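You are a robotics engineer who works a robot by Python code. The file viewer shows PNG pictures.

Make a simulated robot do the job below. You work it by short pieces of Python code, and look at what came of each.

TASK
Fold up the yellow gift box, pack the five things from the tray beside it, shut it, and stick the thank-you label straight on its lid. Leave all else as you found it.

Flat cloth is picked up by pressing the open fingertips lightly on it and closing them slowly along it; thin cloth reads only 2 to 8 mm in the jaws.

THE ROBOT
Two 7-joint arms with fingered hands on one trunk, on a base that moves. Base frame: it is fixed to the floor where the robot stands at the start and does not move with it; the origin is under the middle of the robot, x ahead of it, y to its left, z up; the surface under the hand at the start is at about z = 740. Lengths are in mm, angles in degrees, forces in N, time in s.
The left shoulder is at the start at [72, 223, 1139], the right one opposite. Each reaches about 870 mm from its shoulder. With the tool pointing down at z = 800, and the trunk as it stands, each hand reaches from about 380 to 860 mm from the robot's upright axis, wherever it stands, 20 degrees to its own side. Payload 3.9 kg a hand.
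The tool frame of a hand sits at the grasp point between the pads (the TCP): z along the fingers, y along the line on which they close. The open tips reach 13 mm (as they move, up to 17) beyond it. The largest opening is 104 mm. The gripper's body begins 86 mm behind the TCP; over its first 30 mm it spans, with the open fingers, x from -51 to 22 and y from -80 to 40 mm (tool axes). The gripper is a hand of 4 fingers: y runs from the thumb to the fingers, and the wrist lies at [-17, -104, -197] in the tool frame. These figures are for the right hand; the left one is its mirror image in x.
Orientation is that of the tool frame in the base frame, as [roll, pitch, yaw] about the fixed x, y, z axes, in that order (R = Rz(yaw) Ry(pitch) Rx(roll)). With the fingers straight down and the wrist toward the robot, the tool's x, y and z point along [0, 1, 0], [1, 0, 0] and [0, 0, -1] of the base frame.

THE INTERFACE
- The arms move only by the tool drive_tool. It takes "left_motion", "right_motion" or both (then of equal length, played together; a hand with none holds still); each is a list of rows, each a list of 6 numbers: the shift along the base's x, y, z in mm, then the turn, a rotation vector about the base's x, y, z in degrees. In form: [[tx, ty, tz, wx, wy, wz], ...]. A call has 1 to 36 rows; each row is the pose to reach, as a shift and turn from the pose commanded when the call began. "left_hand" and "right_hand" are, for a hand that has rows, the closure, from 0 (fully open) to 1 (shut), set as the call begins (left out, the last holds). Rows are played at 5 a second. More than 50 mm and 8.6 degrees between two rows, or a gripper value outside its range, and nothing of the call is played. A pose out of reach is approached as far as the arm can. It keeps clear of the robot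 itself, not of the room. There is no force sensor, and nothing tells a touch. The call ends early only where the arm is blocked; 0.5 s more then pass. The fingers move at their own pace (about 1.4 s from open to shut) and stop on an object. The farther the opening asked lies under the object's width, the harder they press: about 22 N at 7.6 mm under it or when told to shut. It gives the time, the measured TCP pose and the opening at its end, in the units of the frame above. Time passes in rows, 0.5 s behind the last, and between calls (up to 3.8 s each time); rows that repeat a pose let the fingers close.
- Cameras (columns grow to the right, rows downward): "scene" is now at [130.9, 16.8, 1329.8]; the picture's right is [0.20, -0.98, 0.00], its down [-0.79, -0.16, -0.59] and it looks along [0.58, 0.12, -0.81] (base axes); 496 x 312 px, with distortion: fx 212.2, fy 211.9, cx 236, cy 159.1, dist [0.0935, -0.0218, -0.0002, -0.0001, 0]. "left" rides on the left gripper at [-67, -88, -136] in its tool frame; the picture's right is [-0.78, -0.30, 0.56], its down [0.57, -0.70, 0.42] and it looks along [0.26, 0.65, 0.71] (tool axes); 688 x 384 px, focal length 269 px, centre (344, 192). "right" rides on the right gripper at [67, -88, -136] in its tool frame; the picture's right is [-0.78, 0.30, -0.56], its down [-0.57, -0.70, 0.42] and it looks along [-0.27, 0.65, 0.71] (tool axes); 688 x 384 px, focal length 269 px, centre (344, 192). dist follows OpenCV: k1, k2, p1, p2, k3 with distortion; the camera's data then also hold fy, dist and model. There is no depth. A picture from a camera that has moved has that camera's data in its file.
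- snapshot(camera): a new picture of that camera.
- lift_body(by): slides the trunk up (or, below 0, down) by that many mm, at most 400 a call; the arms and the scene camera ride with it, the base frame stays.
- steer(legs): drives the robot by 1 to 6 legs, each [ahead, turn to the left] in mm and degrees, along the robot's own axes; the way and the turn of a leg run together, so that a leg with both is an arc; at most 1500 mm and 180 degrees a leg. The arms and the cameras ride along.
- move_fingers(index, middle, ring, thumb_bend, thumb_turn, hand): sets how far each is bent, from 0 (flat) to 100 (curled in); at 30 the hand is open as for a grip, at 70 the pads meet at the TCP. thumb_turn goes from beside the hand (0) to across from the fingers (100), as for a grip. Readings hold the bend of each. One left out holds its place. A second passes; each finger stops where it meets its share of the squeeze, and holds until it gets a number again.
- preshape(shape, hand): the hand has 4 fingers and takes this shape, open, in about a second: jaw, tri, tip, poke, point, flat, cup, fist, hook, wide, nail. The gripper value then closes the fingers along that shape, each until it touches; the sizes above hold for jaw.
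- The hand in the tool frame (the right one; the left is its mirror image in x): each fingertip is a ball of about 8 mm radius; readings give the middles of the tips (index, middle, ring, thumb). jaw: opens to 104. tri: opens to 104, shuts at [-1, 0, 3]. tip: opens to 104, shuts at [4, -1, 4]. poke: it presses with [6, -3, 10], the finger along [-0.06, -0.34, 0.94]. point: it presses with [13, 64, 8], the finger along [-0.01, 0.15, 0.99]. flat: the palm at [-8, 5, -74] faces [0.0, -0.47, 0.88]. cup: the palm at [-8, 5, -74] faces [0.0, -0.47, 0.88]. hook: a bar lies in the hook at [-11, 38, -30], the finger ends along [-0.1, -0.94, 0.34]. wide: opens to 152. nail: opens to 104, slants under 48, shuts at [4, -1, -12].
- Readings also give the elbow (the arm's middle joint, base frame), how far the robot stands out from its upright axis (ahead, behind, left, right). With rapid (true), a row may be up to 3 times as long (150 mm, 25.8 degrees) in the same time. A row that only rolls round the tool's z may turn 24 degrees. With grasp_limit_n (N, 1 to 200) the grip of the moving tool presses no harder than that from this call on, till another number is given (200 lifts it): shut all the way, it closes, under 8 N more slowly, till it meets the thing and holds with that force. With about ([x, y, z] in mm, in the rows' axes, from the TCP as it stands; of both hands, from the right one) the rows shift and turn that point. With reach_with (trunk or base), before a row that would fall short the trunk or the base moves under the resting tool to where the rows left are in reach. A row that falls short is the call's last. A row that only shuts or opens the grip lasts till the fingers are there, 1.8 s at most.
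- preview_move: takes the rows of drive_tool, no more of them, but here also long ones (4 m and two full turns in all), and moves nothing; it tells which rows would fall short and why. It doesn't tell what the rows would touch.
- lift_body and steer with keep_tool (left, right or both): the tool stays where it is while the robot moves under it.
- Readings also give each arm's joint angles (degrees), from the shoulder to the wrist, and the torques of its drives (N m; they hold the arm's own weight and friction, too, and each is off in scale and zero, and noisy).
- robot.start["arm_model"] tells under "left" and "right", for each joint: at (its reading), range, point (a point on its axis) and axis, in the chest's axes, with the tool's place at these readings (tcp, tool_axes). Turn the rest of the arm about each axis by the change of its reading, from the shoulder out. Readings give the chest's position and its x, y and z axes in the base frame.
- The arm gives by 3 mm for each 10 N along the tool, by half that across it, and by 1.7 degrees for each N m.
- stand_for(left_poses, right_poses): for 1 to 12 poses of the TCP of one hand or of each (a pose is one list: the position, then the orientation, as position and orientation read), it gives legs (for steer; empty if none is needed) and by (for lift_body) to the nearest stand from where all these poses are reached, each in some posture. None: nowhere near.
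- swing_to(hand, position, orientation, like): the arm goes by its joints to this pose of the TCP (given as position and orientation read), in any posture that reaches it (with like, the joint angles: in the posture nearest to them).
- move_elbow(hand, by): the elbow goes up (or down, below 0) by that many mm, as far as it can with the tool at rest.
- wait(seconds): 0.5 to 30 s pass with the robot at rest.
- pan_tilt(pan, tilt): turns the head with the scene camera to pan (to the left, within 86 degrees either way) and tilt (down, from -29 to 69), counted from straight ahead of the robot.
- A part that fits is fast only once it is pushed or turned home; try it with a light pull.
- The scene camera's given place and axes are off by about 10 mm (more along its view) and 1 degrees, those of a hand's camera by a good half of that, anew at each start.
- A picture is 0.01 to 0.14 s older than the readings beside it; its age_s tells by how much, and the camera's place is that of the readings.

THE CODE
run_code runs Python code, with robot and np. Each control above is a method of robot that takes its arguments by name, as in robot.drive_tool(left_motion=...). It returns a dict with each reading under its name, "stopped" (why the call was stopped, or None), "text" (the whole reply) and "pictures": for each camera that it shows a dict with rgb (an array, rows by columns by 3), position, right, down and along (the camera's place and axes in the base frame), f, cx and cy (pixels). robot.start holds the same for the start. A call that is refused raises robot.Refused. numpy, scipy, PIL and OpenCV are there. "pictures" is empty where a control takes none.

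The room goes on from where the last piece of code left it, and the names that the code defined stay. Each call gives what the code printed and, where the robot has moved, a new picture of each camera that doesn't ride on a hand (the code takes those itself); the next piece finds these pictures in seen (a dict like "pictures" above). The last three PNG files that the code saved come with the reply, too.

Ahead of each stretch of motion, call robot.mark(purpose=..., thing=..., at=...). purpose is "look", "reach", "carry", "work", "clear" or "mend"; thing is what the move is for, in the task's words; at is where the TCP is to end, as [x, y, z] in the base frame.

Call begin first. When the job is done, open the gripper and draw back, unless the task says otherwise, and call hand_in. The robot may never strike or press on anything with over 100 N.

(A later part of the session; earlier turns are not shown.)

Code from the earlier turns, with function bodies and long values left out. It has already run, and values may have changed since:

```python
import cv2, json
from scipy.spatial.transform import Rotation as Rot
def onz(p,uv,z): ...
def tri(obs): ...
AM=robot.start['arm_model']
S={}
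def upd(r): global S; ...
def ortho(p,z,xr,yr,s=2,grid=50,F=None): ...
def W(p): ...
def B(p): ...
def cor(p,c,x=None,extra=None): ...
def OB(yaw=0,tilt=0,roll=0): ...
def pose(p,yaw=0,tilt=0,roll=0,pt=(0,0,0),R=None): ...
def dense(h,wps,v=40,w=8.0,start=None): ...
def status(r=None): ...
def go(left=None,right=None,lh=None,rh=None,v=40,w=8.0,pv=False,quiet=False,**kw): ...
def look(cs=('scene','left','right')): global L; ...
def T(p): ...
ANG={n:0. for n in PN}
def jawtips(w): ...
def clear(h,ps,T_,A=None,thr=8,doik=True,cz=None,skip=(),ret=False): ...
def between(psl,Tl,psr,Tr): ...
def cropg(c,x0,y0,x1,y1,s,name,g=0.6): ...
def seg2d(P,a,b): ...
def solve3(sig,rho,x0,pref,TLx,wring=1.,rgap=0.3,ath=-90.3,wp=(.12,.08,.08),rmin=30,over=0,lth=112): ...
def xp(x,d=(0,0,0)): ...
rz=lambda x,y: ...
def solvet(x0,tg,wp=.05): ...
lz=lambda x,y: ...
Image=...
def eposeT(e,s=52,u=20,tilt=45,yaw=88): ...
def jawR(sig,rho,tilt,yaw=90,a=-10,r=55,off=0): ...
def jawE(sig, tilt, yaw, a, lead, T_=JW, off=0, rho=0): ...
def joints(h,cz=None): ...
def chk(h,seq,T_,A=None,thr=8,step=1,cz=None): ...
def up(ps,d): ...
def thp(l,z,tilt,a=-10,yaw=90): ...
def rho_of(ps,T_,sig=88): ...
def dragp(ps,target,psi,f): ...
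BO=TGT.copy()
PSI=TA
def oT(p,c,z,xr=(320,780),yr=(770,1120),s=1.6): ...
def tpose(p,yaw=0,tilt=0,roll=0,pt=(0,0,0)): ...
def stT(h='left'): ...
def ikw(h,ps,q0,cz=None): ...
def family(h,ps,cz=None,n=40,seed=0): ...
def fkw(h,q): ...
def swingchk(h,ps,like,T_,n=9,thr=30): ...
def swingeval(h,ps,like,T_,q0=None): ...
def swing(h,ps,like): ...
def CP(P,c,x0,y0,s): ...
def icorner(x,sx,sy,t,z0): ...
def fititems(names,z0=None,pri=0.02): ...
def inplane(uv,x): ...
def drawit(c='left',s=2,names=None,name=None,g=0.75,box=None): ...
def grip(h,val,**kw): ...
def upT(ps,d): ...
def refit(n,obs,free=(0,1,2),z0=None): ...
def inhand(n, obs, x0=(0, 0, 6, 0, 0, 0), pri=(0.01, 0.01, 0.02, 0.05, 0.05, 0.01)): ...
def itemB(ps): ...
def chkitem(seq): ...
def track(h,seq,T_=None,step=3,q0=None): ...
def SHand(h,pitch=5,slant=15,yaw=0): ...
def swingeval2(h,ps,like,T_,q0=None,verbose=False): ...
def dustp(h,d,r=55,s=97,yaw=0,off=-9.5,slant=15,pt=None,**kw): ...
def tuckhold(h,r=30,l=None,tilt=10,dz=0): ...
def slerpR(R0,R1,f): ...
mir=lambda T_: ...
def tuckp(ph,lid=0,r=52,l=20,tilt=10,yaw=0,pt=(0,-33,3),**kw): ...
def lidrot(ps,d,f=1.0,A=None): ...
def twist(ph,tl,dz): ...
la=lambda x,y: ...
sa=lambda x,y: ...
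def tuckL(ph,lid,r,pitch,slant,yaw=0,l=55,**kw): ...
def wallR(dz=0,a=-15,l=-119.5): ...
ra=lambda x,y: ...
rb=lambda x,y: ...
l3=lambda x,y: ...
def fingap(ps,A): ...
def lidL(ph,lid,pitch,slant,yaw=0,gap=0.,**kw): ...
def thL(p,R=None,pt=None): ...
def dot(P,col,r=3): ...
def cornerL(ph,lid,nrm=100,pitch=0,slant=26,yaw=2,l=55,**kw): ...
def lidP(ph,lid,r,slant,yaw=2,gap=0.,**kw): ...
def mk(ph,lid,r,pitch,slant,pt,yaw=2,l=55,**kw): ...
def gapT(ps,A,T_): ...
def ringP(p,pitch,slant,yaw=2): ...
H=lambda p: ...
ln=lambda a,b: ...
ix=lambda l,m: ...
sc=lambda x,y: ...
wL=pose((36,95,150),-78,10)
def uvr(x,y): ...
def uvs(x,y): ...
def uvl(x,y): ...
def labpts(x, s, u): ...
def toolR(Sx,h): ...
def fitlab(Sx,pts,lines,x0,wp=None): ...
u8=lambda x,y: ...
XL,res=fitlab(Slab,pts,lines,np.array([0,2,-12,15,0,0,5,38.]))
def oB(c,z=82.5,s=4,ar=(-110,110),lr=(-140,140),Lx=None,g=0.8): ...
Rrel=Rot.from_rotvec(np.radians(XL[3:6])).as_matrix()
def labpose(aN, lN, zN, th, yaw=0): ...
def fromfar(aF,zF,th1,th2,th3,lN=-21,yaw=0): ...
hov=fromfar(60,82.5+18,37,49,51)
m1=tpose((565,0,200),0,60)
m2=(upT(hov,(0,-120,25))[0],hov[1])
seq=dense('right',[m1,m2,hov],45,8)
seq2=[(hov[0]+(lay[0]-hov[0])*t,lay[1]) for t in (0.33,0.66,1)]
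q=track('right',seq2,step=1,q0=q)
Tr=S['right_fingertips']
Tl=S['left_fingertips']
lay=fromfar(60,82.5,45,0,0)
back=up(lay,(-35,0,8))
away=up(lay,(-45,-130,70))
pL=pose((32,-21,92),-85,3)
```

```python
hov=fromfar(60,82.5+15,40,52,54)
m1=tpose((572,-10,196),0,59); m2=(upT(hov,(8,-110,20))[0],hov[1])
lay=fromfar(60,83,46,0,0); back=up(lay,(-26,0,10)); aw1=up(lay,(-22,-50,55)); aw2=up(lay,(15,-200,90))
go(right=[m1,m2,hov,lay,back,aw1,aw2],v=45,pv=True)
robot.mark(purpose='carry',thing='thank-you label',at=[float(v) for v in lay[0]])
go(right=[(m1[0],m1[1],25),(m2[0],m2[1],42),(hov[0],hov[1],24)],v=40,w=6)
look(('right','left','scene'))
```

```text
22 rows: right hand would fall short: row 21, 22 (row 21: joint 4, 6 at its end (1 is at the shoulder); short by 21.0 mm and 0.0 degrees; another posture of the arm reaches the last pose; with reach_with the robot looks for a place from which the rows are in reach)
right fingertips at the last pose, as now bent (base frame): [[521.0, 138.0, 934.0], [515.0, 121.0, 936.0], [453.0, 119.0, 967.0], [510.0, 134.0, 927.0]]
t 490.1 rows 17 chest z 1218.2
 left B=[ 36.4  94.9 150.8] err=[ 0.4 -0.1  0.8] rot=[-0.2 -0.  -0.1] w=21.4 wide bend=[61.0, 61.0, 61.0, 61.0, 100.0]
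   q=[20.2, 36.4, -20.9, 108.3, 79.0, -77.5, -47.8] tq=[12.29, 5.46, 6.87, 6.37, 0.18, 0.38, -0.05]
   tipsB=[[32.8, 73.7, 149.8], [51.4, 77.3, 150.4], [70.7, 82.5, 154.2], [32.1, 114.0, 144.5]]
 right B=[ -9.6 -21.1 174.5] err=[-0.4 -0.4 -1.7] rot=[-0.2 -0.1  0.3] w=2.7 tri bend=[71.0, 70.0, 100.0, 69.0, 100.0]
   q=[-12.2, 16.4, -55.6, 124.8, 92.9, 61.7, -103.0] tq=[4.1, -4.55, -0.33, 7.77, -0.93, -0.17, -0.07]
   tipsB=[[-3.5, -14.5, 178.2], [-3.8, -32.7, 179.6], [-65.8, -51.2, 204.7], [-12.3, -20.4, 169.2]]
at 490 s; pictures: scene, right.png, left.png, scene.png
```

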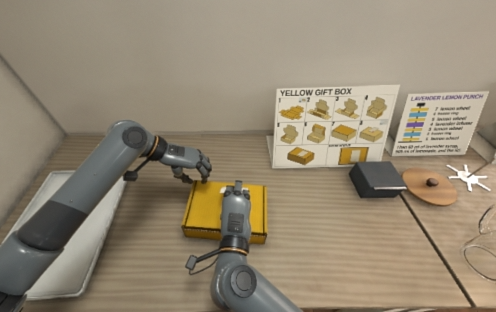

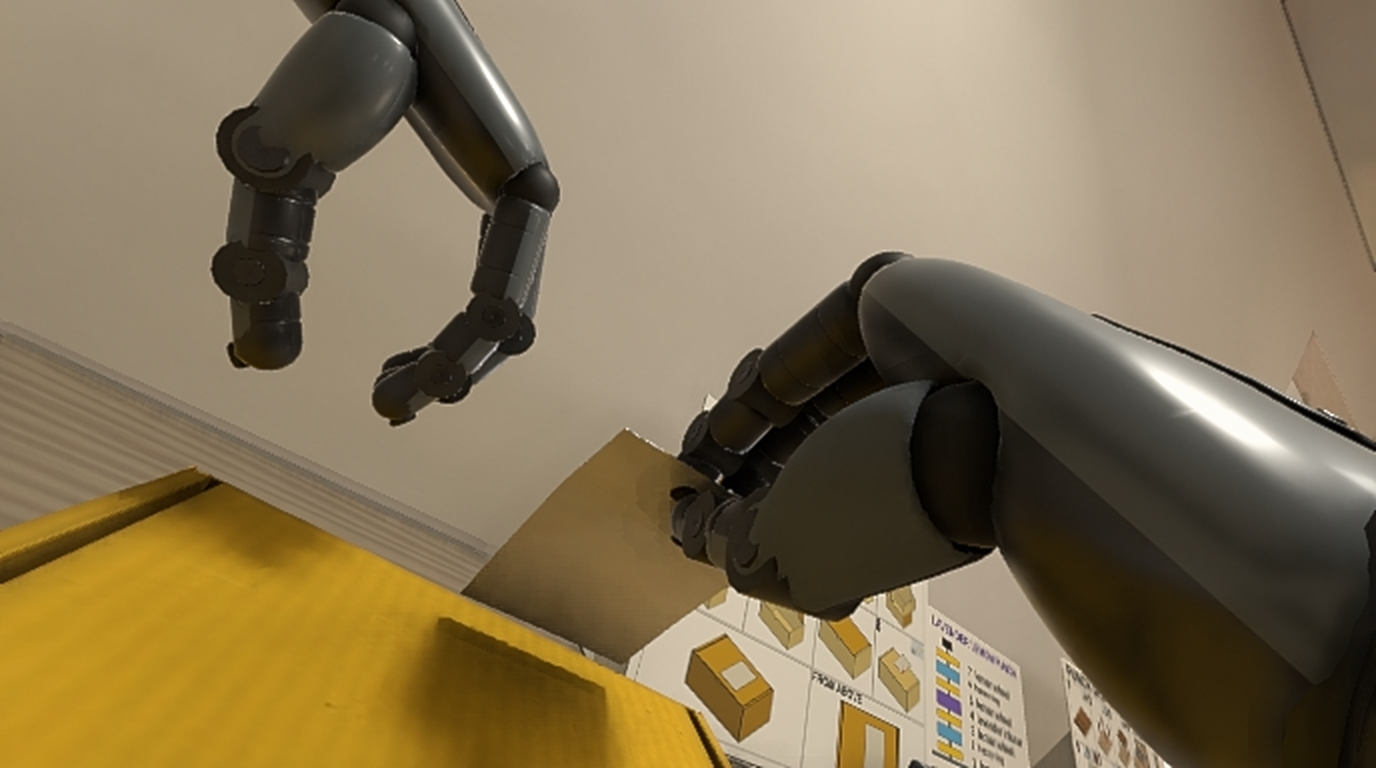

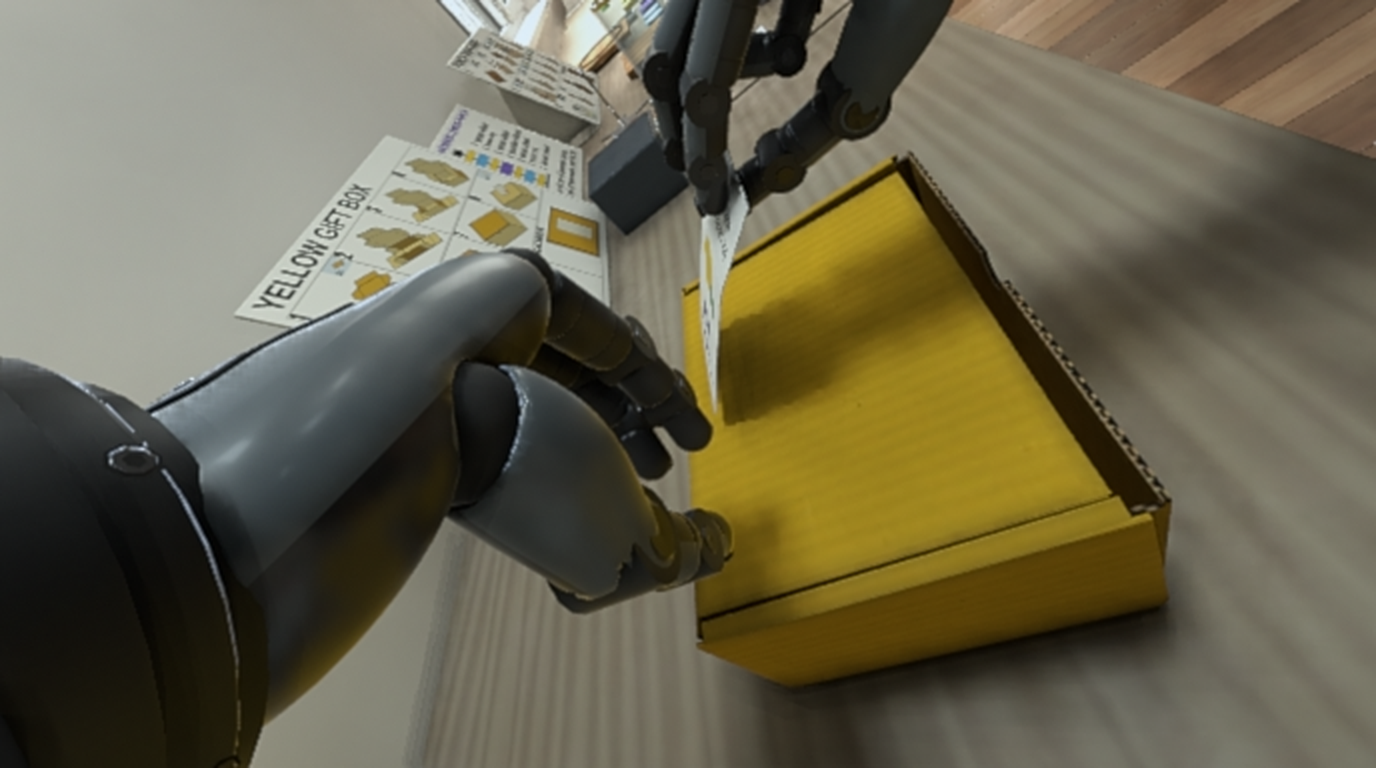

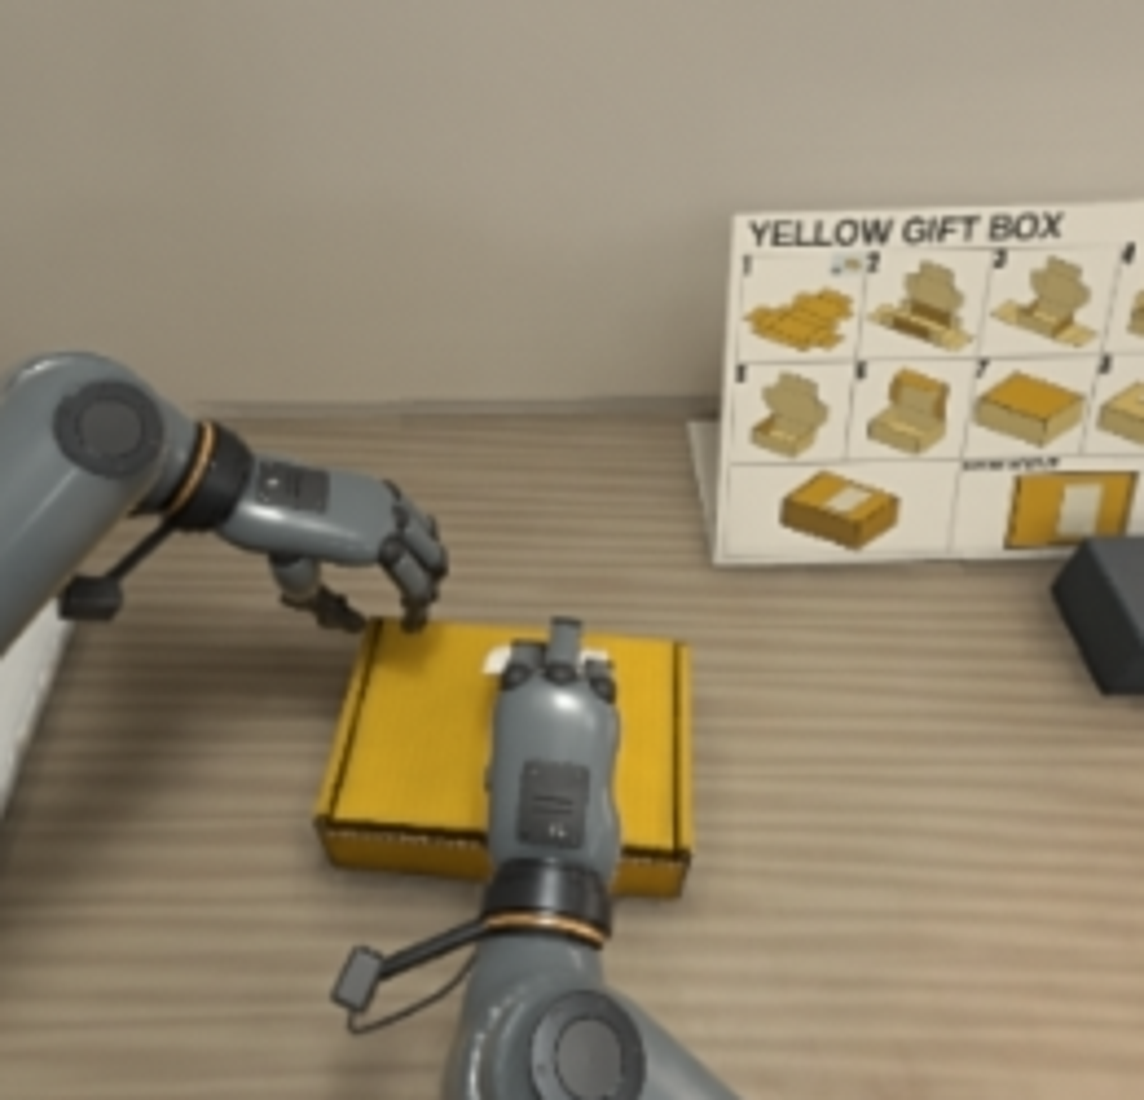

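```python
Llab={c:L[c] for c in L}; Slab=dict(S)
cropg('right',210,200,380,370,7,'a.png',0.7)
cropg('left',320,70,400,220,8,'b.png',0.7)
```

```text
at 490 s; pictures: a.png, b.png
```

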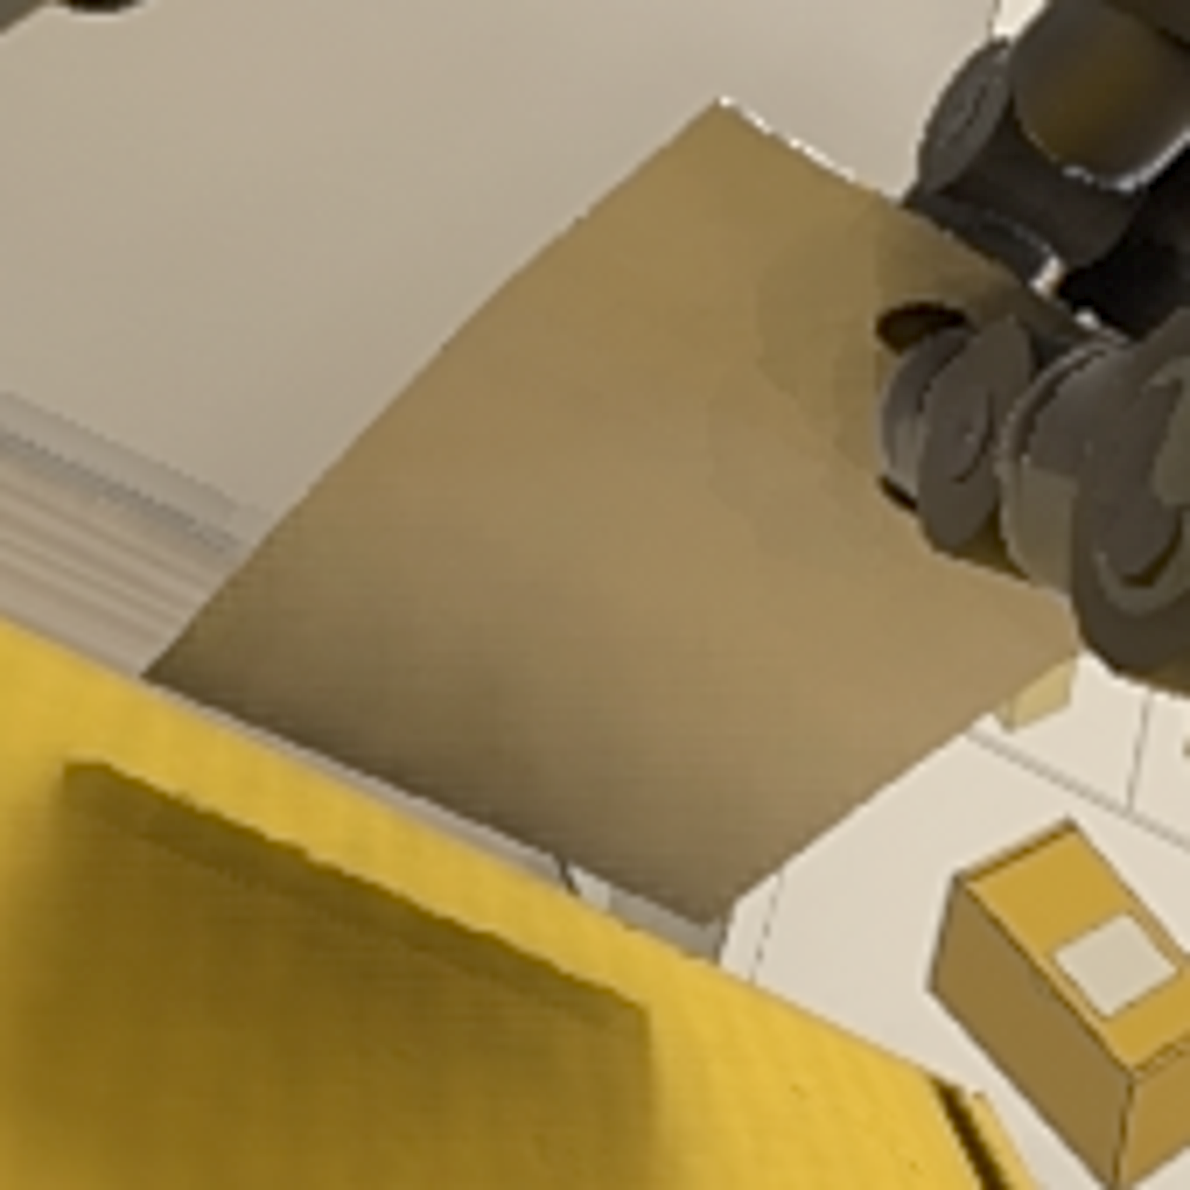

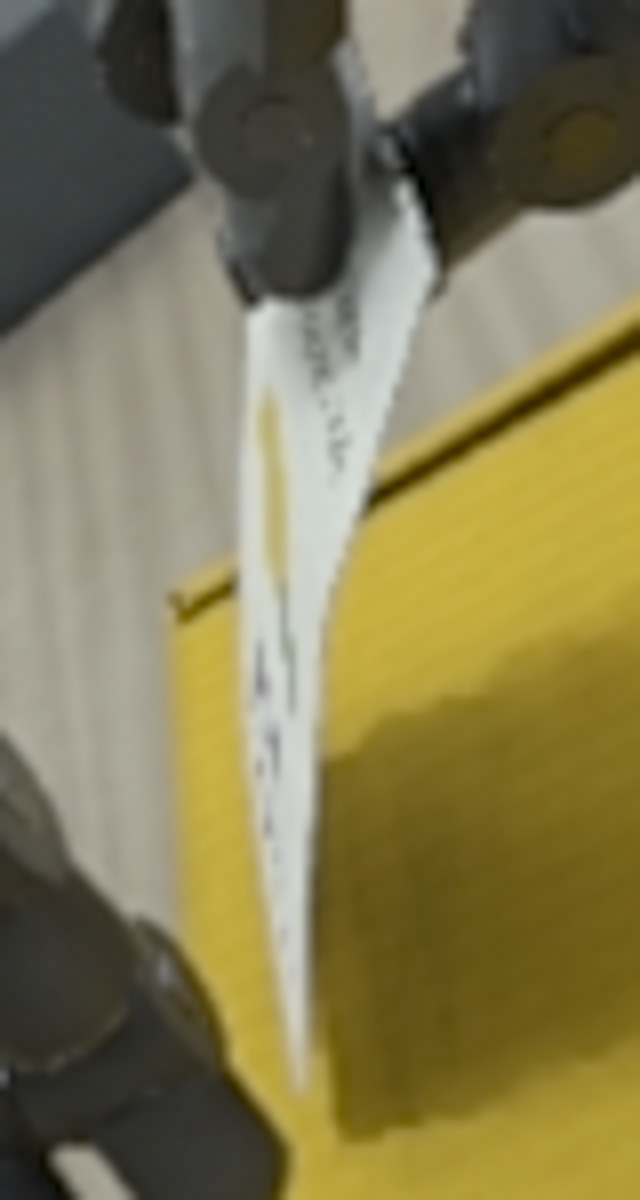

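```python
cr=cor(Llab['right'],'right'); cl=cor(Llab['left'],'left')
u7=lambda x,y:np.array([210+x/7,200+y/7]); ul=lambda x,y:np.array([320+x/8,70+y/8])
pts=[(cr,u7(718,101),(0,38),2),(cr,u7(500,290),('h',38),0.5),(cr,u7(140,678),(116,38),2),(cr,u7(700,927),(116,-38),1.5),
     (cl,ul(438,268),(0,38),1),(cl,ul(303,1110),(116,38),0.7)]
lines=[(cr,u7(900,203),((0,38),(0,-38)),2),(cr,u7(1075,655),(('h',-38),(116,-38)),2),(cr,u7(790,860),(('h',-38),(116,-38)),2),(cr,u7(555,858),((116,38),(116,-38)),2),
       (cl,ul(262,900),((116,38),(116,-38)),1),(cl,ul(330,600),(('h',38),(116,38)),1)]
XL2,res=fitlab(Slab,pts,lines,XL)
print(XL2.round(1),res.round(1))
Rt=toolR(Slab,'right'); pt=np.array(Slab['right_position'])
for nm,(s,u) in dict(NL=(0,38),NR=(0,-38),HL=(XL2[7],38),HR=(XL2[7],-38),FL=(116,38),FR=(116,-38)).items():
    q=labpts(XL2,s,u)[0]; print(nm,q.round(1),B(q@Rt.T+pt).round(1))
for nm,a,b in(('NL',u7(718,101),ul(438,268)),('FL',u7(140,678),ul(303,1110))):
    X,e=tri([(cr,a),(cl,b)]); print(nm,B(X).round(1),np.round(e,1))
# lid's rear corners as the right camera sees them
for uv in ((219/2,481/2),u7(930,1078)): print(B(onz(cr,uv,739+82.5)).round(1))
```

```text
[  0.7   1.6 -11.1   6.8   0.7  -4.4  12.8  38.5] [ 0.7 -0.9 -0.1 -0.2 -1.3  0.4  1.  -1.   0.2  0.6 -1.1 -0.7 -0.9  0.4
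  0.3 -0.1  0.4 -0.7  0.6  0.1]
NL [ 38.6  -1.3 -11.8] [-19.7  17.5 180.8]
NR [-37.1   4.5 -10.5] [-16.4 -58.4 183.2]
HL [38.9 -5.8 26.5] [  9.9  18.  156. ]
HR [-36.8  -0.1  27.8] [ 13.2 -57.9 158.5]
FL [ 38.2 -31.8  99.5] [56.9 18.1 94.5]
FR [-37.6 -26.  100.7] [ 60.2 -57.8  96.9]
NL [-19.7  17.3 180.8] [0.4 0.4]
FL [56.  18.6 94.2] [1.1 1.1]
[[ 85.5 113.7  82.5]]
[[  85.4 -113.5   82.5]]
at 490 s; pictures: none, as the robot has not moved
```

```python
XL=XL2; Rrel=Rot.from_rotvec(np.radians(XL[3:6])).as_matrix()
K=[fromfar(60.5,89,40,52,54),fromfar(60.5,84,40,51,53),fromfar(60.5,84,41,44,43),fromfar(60.5,84,42,36,31),fromfar(60.5,84,44,26,16),fromfar(60.5,84,45,14,0),fromfar(60.5,84,46,6,0),fromfar(60.5,83.5,46,0,0)]
for k in K: print(B(k[0]).round(1))
lay=K[-1]
go(right=K,pv=True,v=7)
robot.mark(purpose='carry',thing='thank-you label',at=[float(v) for v in lay[0]])
go(right=[(K[0][0],K[0][1],4),(K[1][0],K[1][1],3)]+[(k[0],k[1],8) for k in K[2:-2]]+[(k[0],k[1],5) for k in K[-2:]],v=7,w=2)
look(('right','left')); Image.fromarray(oB('left',83)).save('a.png')
```

```text
[ -7.3 -21.8 168.1]
[ -8.3 -21.8 162.3]
[-16.5 -21.8 154.9]
[-24.5 -21.8 144.7]
[-31.4 -21.8 130.4]
[-35.3 -21.8 112.5]
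[-35.9 -21.8 107.5]
[-36.1 -21.8 103. ]
15 rows: every row is in reach
right fingertips at the last pose, as now bent (base frame): [[563.0, 332.0, 845.0], [558.0, 315.0, 846.0], [495.0, 316.0, 877.0], [552.0, 329.0, 837.0]]
t 493.9 rows 17 chest z 1218.3
 left B=[ 36.  95. 151.] err=[ 0. -0.  1.] rot=[-0.2 -0.  -0.1] w=21.4 wide bend=[61.0, 61.0, 61.0, 61.0, 100.0]
   q=[20.1, 36.4, -21.0, 108.2, 79.0, -77.4, -47.9] tq=[11.95, 5.42, 7.06, 6.4, 0.15, 0.41, -0.11]
   tipsB=[[32.4, 73.8, 150.0], [51.1, 77.4, 150.6], [70.3, 82.6, 154.4], [31.8, 114.1, 144.7]]
 right B=[-34.9 -21.6 102.1] err=[ 1.2  0.2 -0.9] rot=[-0.1 -0.4 -0.1] w=1.7 tri bend=[71.0, 70.0, 100.0, 69.0, 100.0]
   q=[-14.5, 14.6, -58.0, 116.1, 91.1, 65.7, -94.9] tq=[2.93, -4.75, -0.66, 6.81, -0.74, 0.03, -0.09]
   tipsB=[[-28.6, -14.3, 105.0], [-29.2, -33.1, 105.5], [-89.3, -50.0, 137.1], [-36.9, -21.1, 95.7]]
at 494 s; pictures: scene, right.png, left.png, a.png
```

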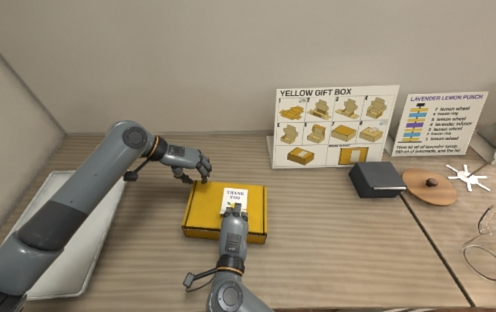

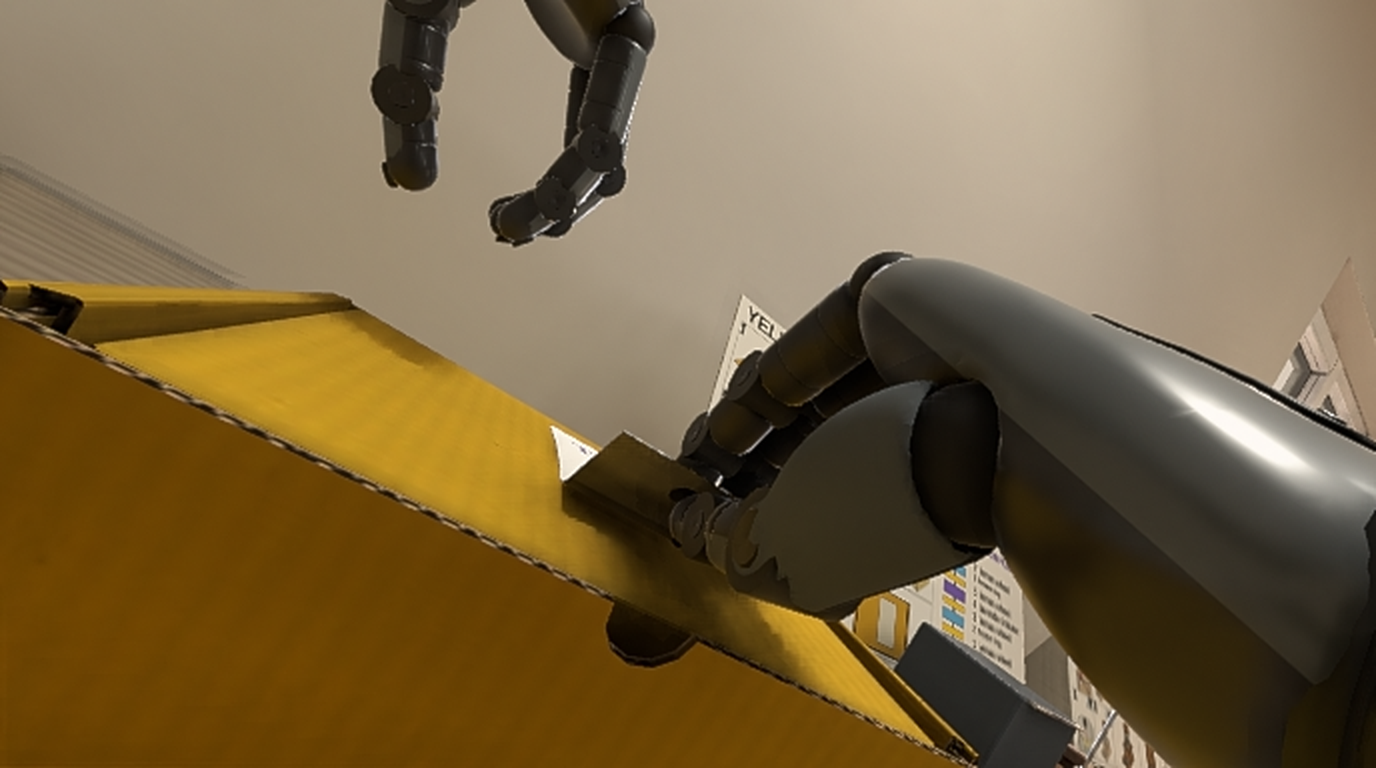

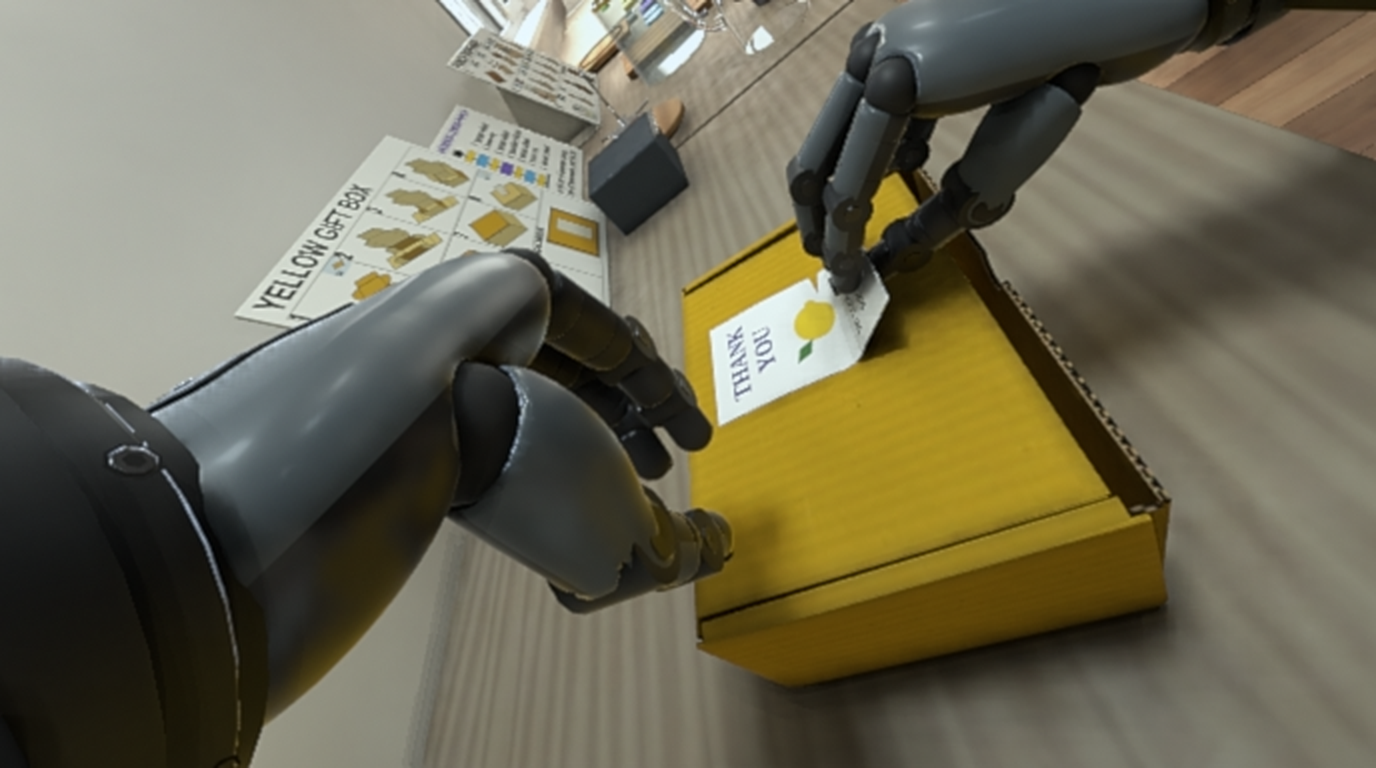

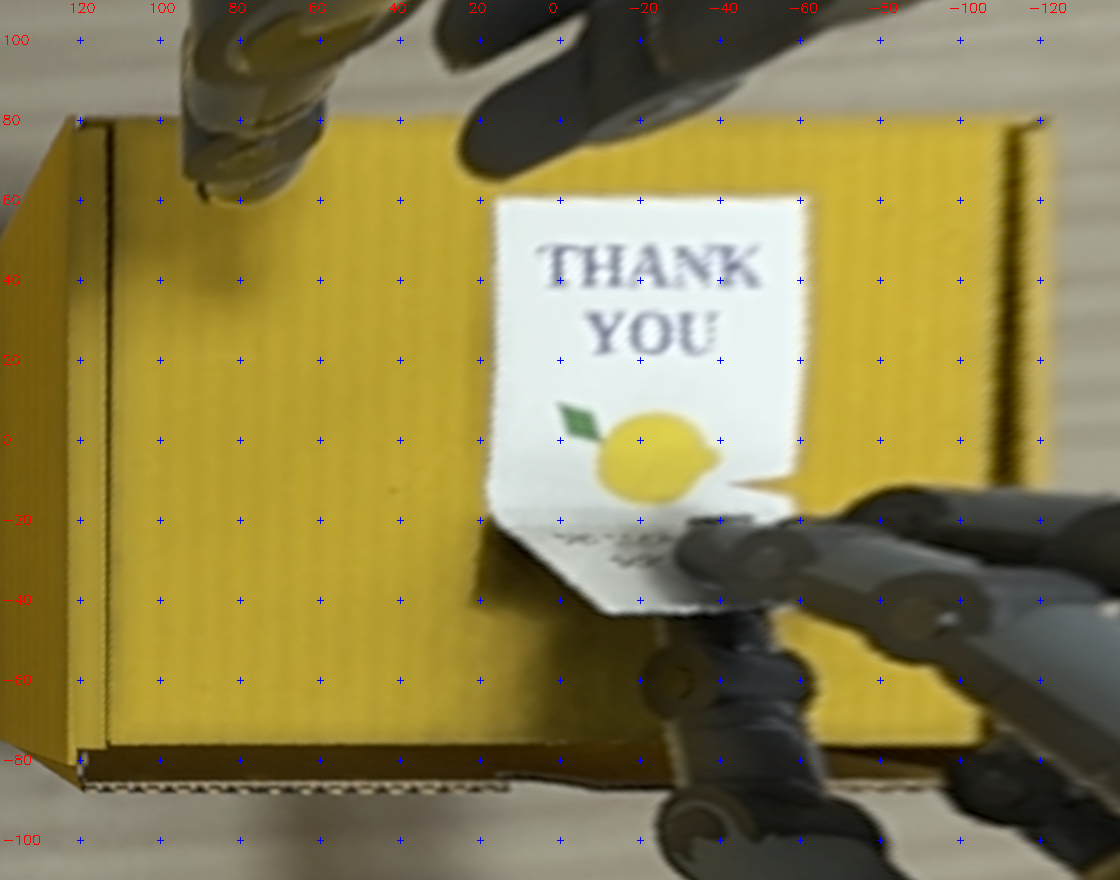

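```python
pL=pose((33,-22,91),-86,3)
robot.mark(purpose='work',thing='thank-you label',at=[float(v) for v in pL[0]])
a1=pose((36,10,125),-82,6); a2=up(pL,(0,0,13))
go(left=[(a1[0],a1[1],30),(a2[0],a2[1],20),(pL[0],pL[1],4.5)],lh=0.82,v=30,w=5)
look(('right','left')); Image.fromarray(oB('scene',83)).save('a.png')
```

```text
t 495.8 rows 8 chest z 1218.6
 left B=[ 32.4 -21.6  97.7] err=[-0.6  0.4  6.7] rot=[ 0.4 -0.4  0.1] w=27.0 wide bend=[59.0, 59.0, 60.0, 59.0, 100.0]
   q=[29.0, 25.2, -39.6, 100.4, 65.5, -74.0, -43.6] tq=[8.74, 2.34, 2.72, 2.54, -0.21, 0.11, -0.26]
   tipsB=[[25.2, -43.4, 94.9], [44.3, -41.9, 94.1], [65.2, -39.9, 99.5], [30.6, 2.0, 93.2]]
 right B=[-35.1 -21.6 101.6] err=[ 1.1  0.2 -1.4] rot=[-0.1 -0.3 -0. ] w=1.6 tri bend=[71.0, 70.0, 100.0, 69.0, 100.0]
   q=[-14.4, 14.6, -57.9, 115.9, 91.1, 65.6, -94.8] tq=[3.34, -5.02, -0.77, 7.66, -0.96, 0.05, -0.06]
   tipsB=[[-28.7, -14.2, 104.5], [-29.3, -33.0, 105.0], [-89.3, -50.0, 136.7], [-37.0, -21.1, 95.2]]
at 496 s; pictures: scene, right.png, left.png, a.png
```

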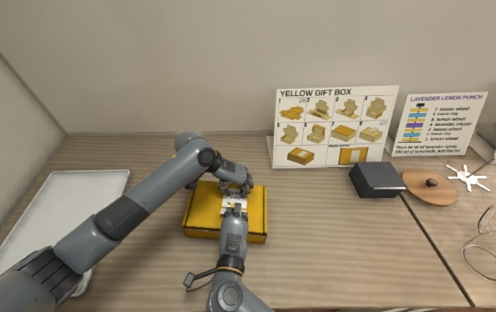

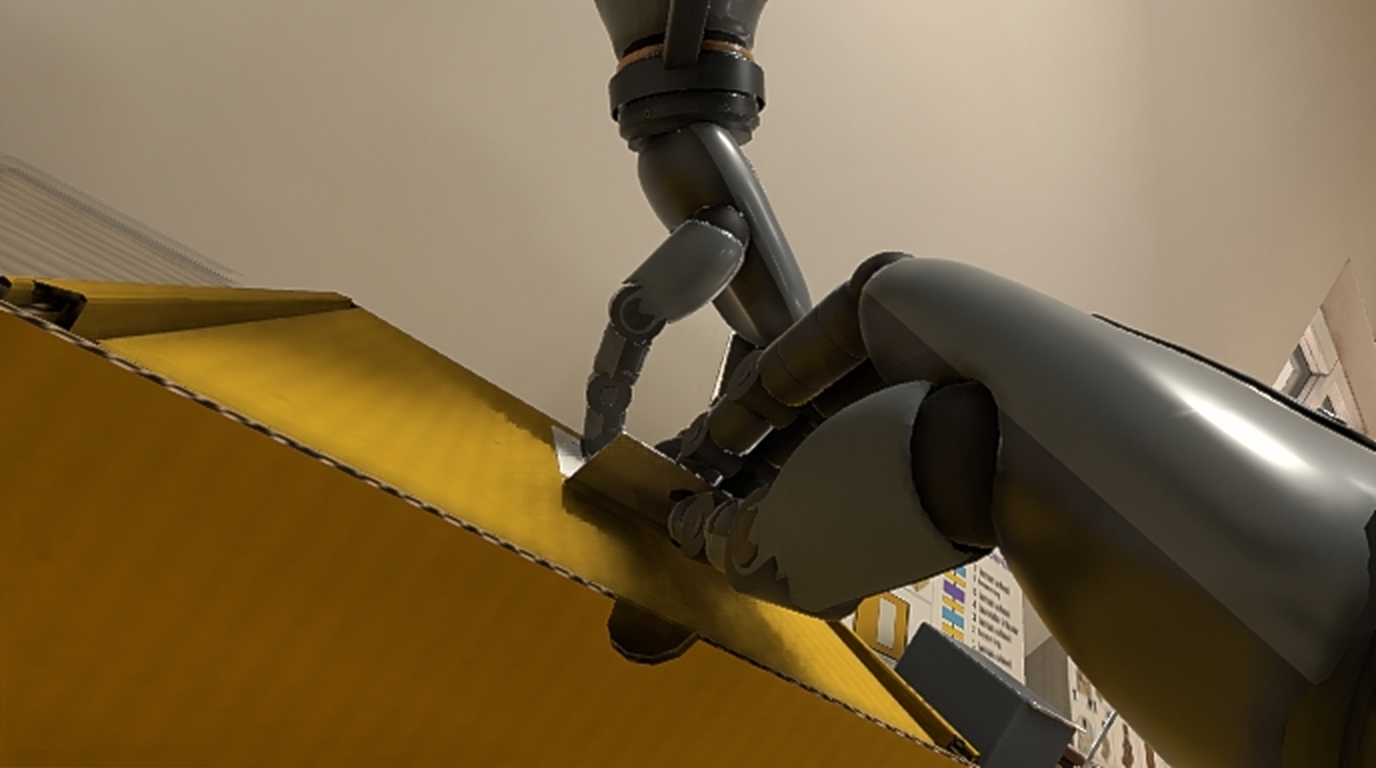

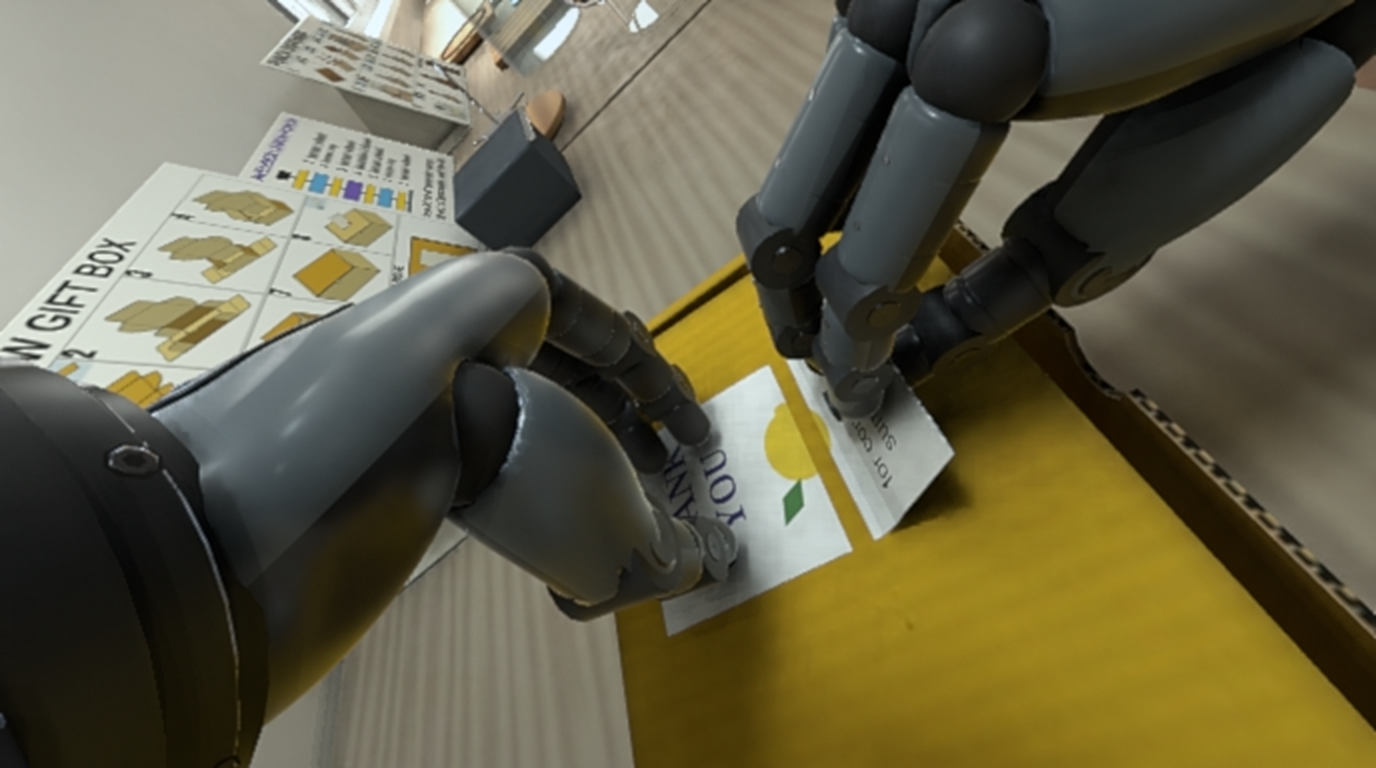

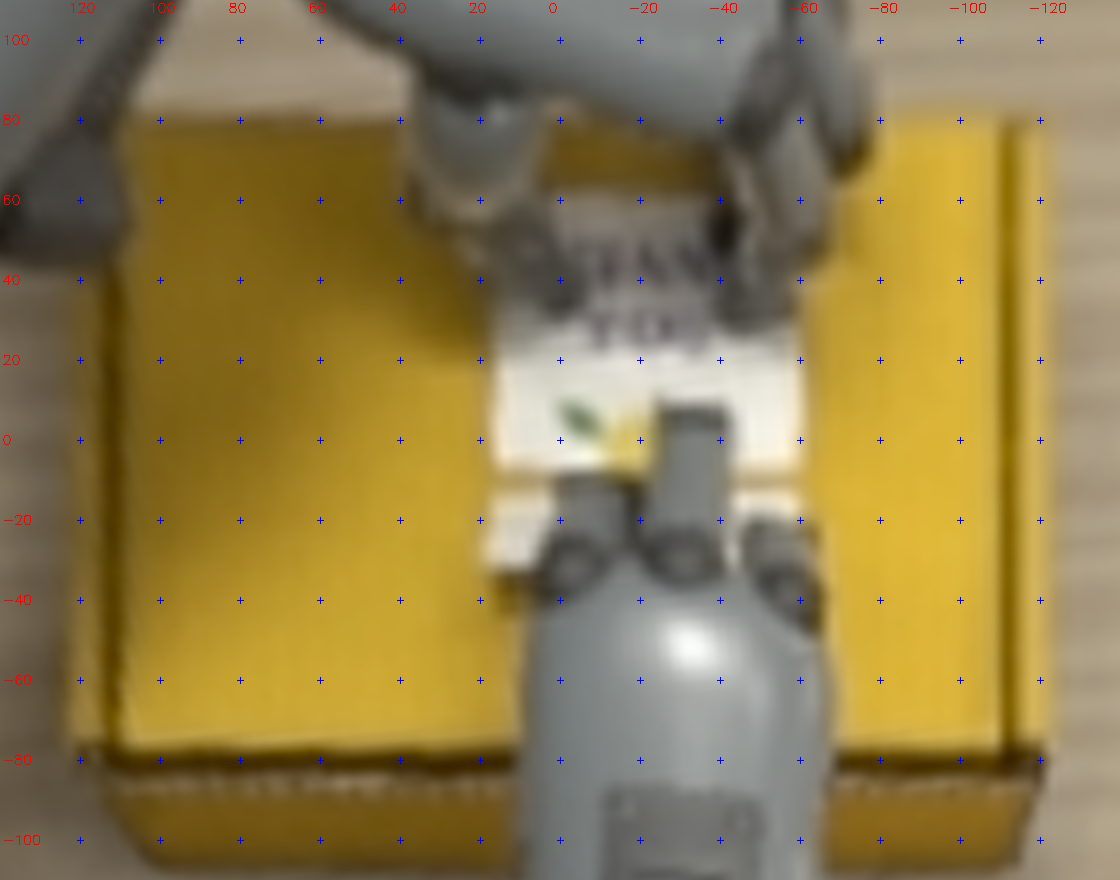

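```python
back=up(lay,(-31,0,3))
for cand in ([back,up(lay,(-40,-30,30)),pose((-50,-150,170),10,30)],[back,up(lay,(-40,-30,30)),pose((-40,-190,170),20,20)],[back,up(lay,(-40,-40,25)),pose((-45,-200,160),0,40)]):
    go(right=cand,v=40,pv=True)
    seq=dense('right',cand,40,8); q=track('right',seq,step=2)
    chk('right',seq,jawtips(25),thr=8)
```

```text
7 rows: right hand would fall short: row 7 (row 7: joint 4, 5 at its end (1 is at the shoulder); short by 22.0 mm and 5.0 degrees; another posture of the arm reaches the last pose; with reach_with the robot looks for a place from which the rows are in reach)
right fingertips at the last pose, as now bent (base frame): [[513.0, 215.0, 909.0], [512.0, 197.0, 910.0], [467.0, 183.0, 962.0], [502.0, 209.0, 904.0]]
0 [467. 415. 106.] [-17.  16. -61. 119.  88.  68. -95.] e 0 elbow [ 65. 140. 204.] 
2 [454. 386. 133.] [-21.  22. -61. 128.  89.  67. -97.] e 0 elbow [ 47. 113. 217.] 
4 [461. 336. 151.] [ -56.   -1.  -32.  141.  128.   16. -145.] e 0 elbow [-82. 242. 291.] 
6 [467. 285. 170.] [ -40.   15.  -18.  141.  161.   32. -157.] e 38 elbow [-32. 142. 249.] 
  right 0 [-67. -22. 106.] front-thumbT:-0 front-thumbP:6 lid-thumbT:-1 tuck-thumbT:-1
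8 rows: right hand would fall short: row 6, 7, 8 (row 6: joint 4, 5 at its end (1 is at the shoulder); short by 4.0 mm and 1.0 degrees; another posture of the arm reaches the last pose; with reach_with the robot looks for a place from which the rows are in reach)
right fingertips at the last pose, as now bent (base frame): [[510.0, 175.0, 908.0], [513.0, 157.0, 908.0], [480.0, 136.0, 967.0], [500.0, 167.0, 905.0]]
0 [467. 415. 106.] [-17.  16. -61. 119.  88.  68. -95.] e 0 elbow [ 65. 140. 204.] 
2 [454. 386. 133.] [-21.  22. -61. 128.  89.  67. -97.] e 0 elbow [ 47. 113. 217.] 
4 [461. 329. 148.] [ -53.    3.  -27.  141.  142.   18. -154.] e 0 elbow [-77. 219. 282.] 
6 [469. 273. 163.] [ -25.   44.  -22.  141.  161.   43. -129.] e 47 elbow [ 51.   2. 279.] 
7 [472. 244. 170.] [ 103.   66. -144.  141.  161.   63.  -43.] e 54 elbow [370.  13. 585.] 
  right 0 [-67. -22. 106.] front-thumbT:-0 front-thumbP:6 lid-thumbT:-1 tuck-thumbT:-1
7 rows: every row is in reach
right fingertips at the last pose, as now bent (base frame): [[504.0, 164.0, 900.0], [501.0, 147.0, 901.0], [445.0, 143.0, 945.0], [494.0, 160.0, 894.0]]
0 [467. 415. 106.] [-17.  16. -61. 119.  88.  68. -95.] e 0 elbow [ 65. 140. 204.] 
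2 [453. 376. 128.] [-21.  24. -60. 128.  90.  67. -96.] e 0 elbow [ 45. 105. 220.] 
4 [459. 305. 144.] [ -34.   28.  -42.  141.  104.   50. -104.] e 0 elbow [-11.  85. 255.] 
6 [466. 235. 160.] [ -54.    3.  -12.  141.  161.   12. -161.] e 11 elbow [-81. 211. 286.] 
  right 0 [-67. -22. 106.] front-thumbT:-0 front-thumbP:6 lid-thumbT:-1 tuck-thumbT:-1
at 496 s; pictures: scene
```

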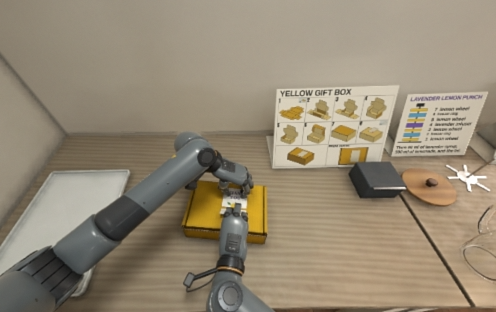

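```python
back=up(lay,(-32,0,3)); o1=up(lay,(-36,-30,18)); o2=up(lay,(-22,-120,34)); o3=pose((-15,-225,140),4,52)
r=go(right=[back,o1,o2,o3],v=40,pv=True)
chk('right',dense('right',[back,o1,o2,o3],20,8),S['right_fingertips'],thr=8)
if 'every row' in r['text']:
    robot.mark(purpose='clear',thing='thank-you label',at=[float(v) for v in o3[0]])
    r=robot.move_fingers(index=56,middle=56,hand='right'); upd(r); status()
    go(right=[(back[0],back[1],8)],v=8)
    look(('right','left'))
```

```text
8 rows: every row is in reach
right fingertips at the last pose, as now bent (base frame): [[526.0, 133.0, 881.0], [523.0, 115.0, 883.0], [460.0, 109.0, 914.0], [517.0, 127.0, 873.0]]
  right 0 [-52. -22. 104.] lid-thumbP:6 lid-thumbT:6 tuck-thumbP:6 tuck-thumbT:6
 left B=[ 32.4 -21.9  98.2] err=[-0.6  0.1  7.2] rot=[ 0.4 -0.2  0.2] w=26.2 wide bend=[59.0, 59.0, 60.0, 60.0, 100.0]
   q=[29.2, 25.2, -39.6, 100.3, 65.7, -74.2, -43.4] tq=[8.45, 2.61, 3.5, 3.41, -0.23, 0.19, -0.31]
   tipsB=[[25.2, -43.6, 95.4], [44.3, -42.1, 94.6], [65.2, -40.1, 99.8], [30.5, 1.8, 93.7]]
 right B=[-35.1 -22.  102.3] err=[ 1.1 -0.2 -0.7] rot=[-0.1 -0.3 -0. ] w=15.8 fingers bend=[58.0, 57.0, 100.0, 71.0, 100.0]
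   q=[-14.5, 14.7, -57.9, 116.2, 91.2, 65.5, -94.9] tq=[2.51, -4.06, -0.6, 7.72, -1.08, 0.16, -0.14]
   tipsB=[[-17.4, -15.3, 117.9], [-17.3, -34.8, 119.1], [-89.3, -50.4, 137.4], [-37.0, -21.5, 95.9]]
t 499.3 rows 5 chest z 1218.3
 left B=[ 32.7 -24.5  98.5] err=[-0.3 -2.5  7.5] rot=[0.1 0.  0.2] w=27.2 wide bend=[59.0, 59.0, 60.0, 59.0, 100.0]
   q=[29.1, 25.1, -39.6, 100.3, 65.8, -74.1, -43.4] tq=[9.0, 3.84, 4.5, 2.6, -1.05, 0.19, -0.53]
   tipsB=[[25.5, -46.2, 95.9], [44.6, -44.8, 95.0], [65.6, -42.7, 100.1], [31.4, -5.2, 95.4]]
 right B=[-67.2 -22.7 103.1] err=[ 0.9 -0.9 -2.9] rot=[-0.2 -0.3 -0. ] w=18.3 fingers bend=[58.0, 57.0, 100.0, 69.0, 100.0]
   q=[-17.5, 15.9, -61.5, 117.9, 87.4, 67.8, -94.1] tq=[0.75, -4.35, -3.0, 8.85, -1.21, 0.05, -0.11]
   tipsB=[[-49.6, -16.0, 118.7], [-49.5, -35.5, 119.9], [-121.5, -51.1, 138.2], [-71.5, -21.8, 95.6]]
at 499 s; pictures: scene, right.png, left.png
```

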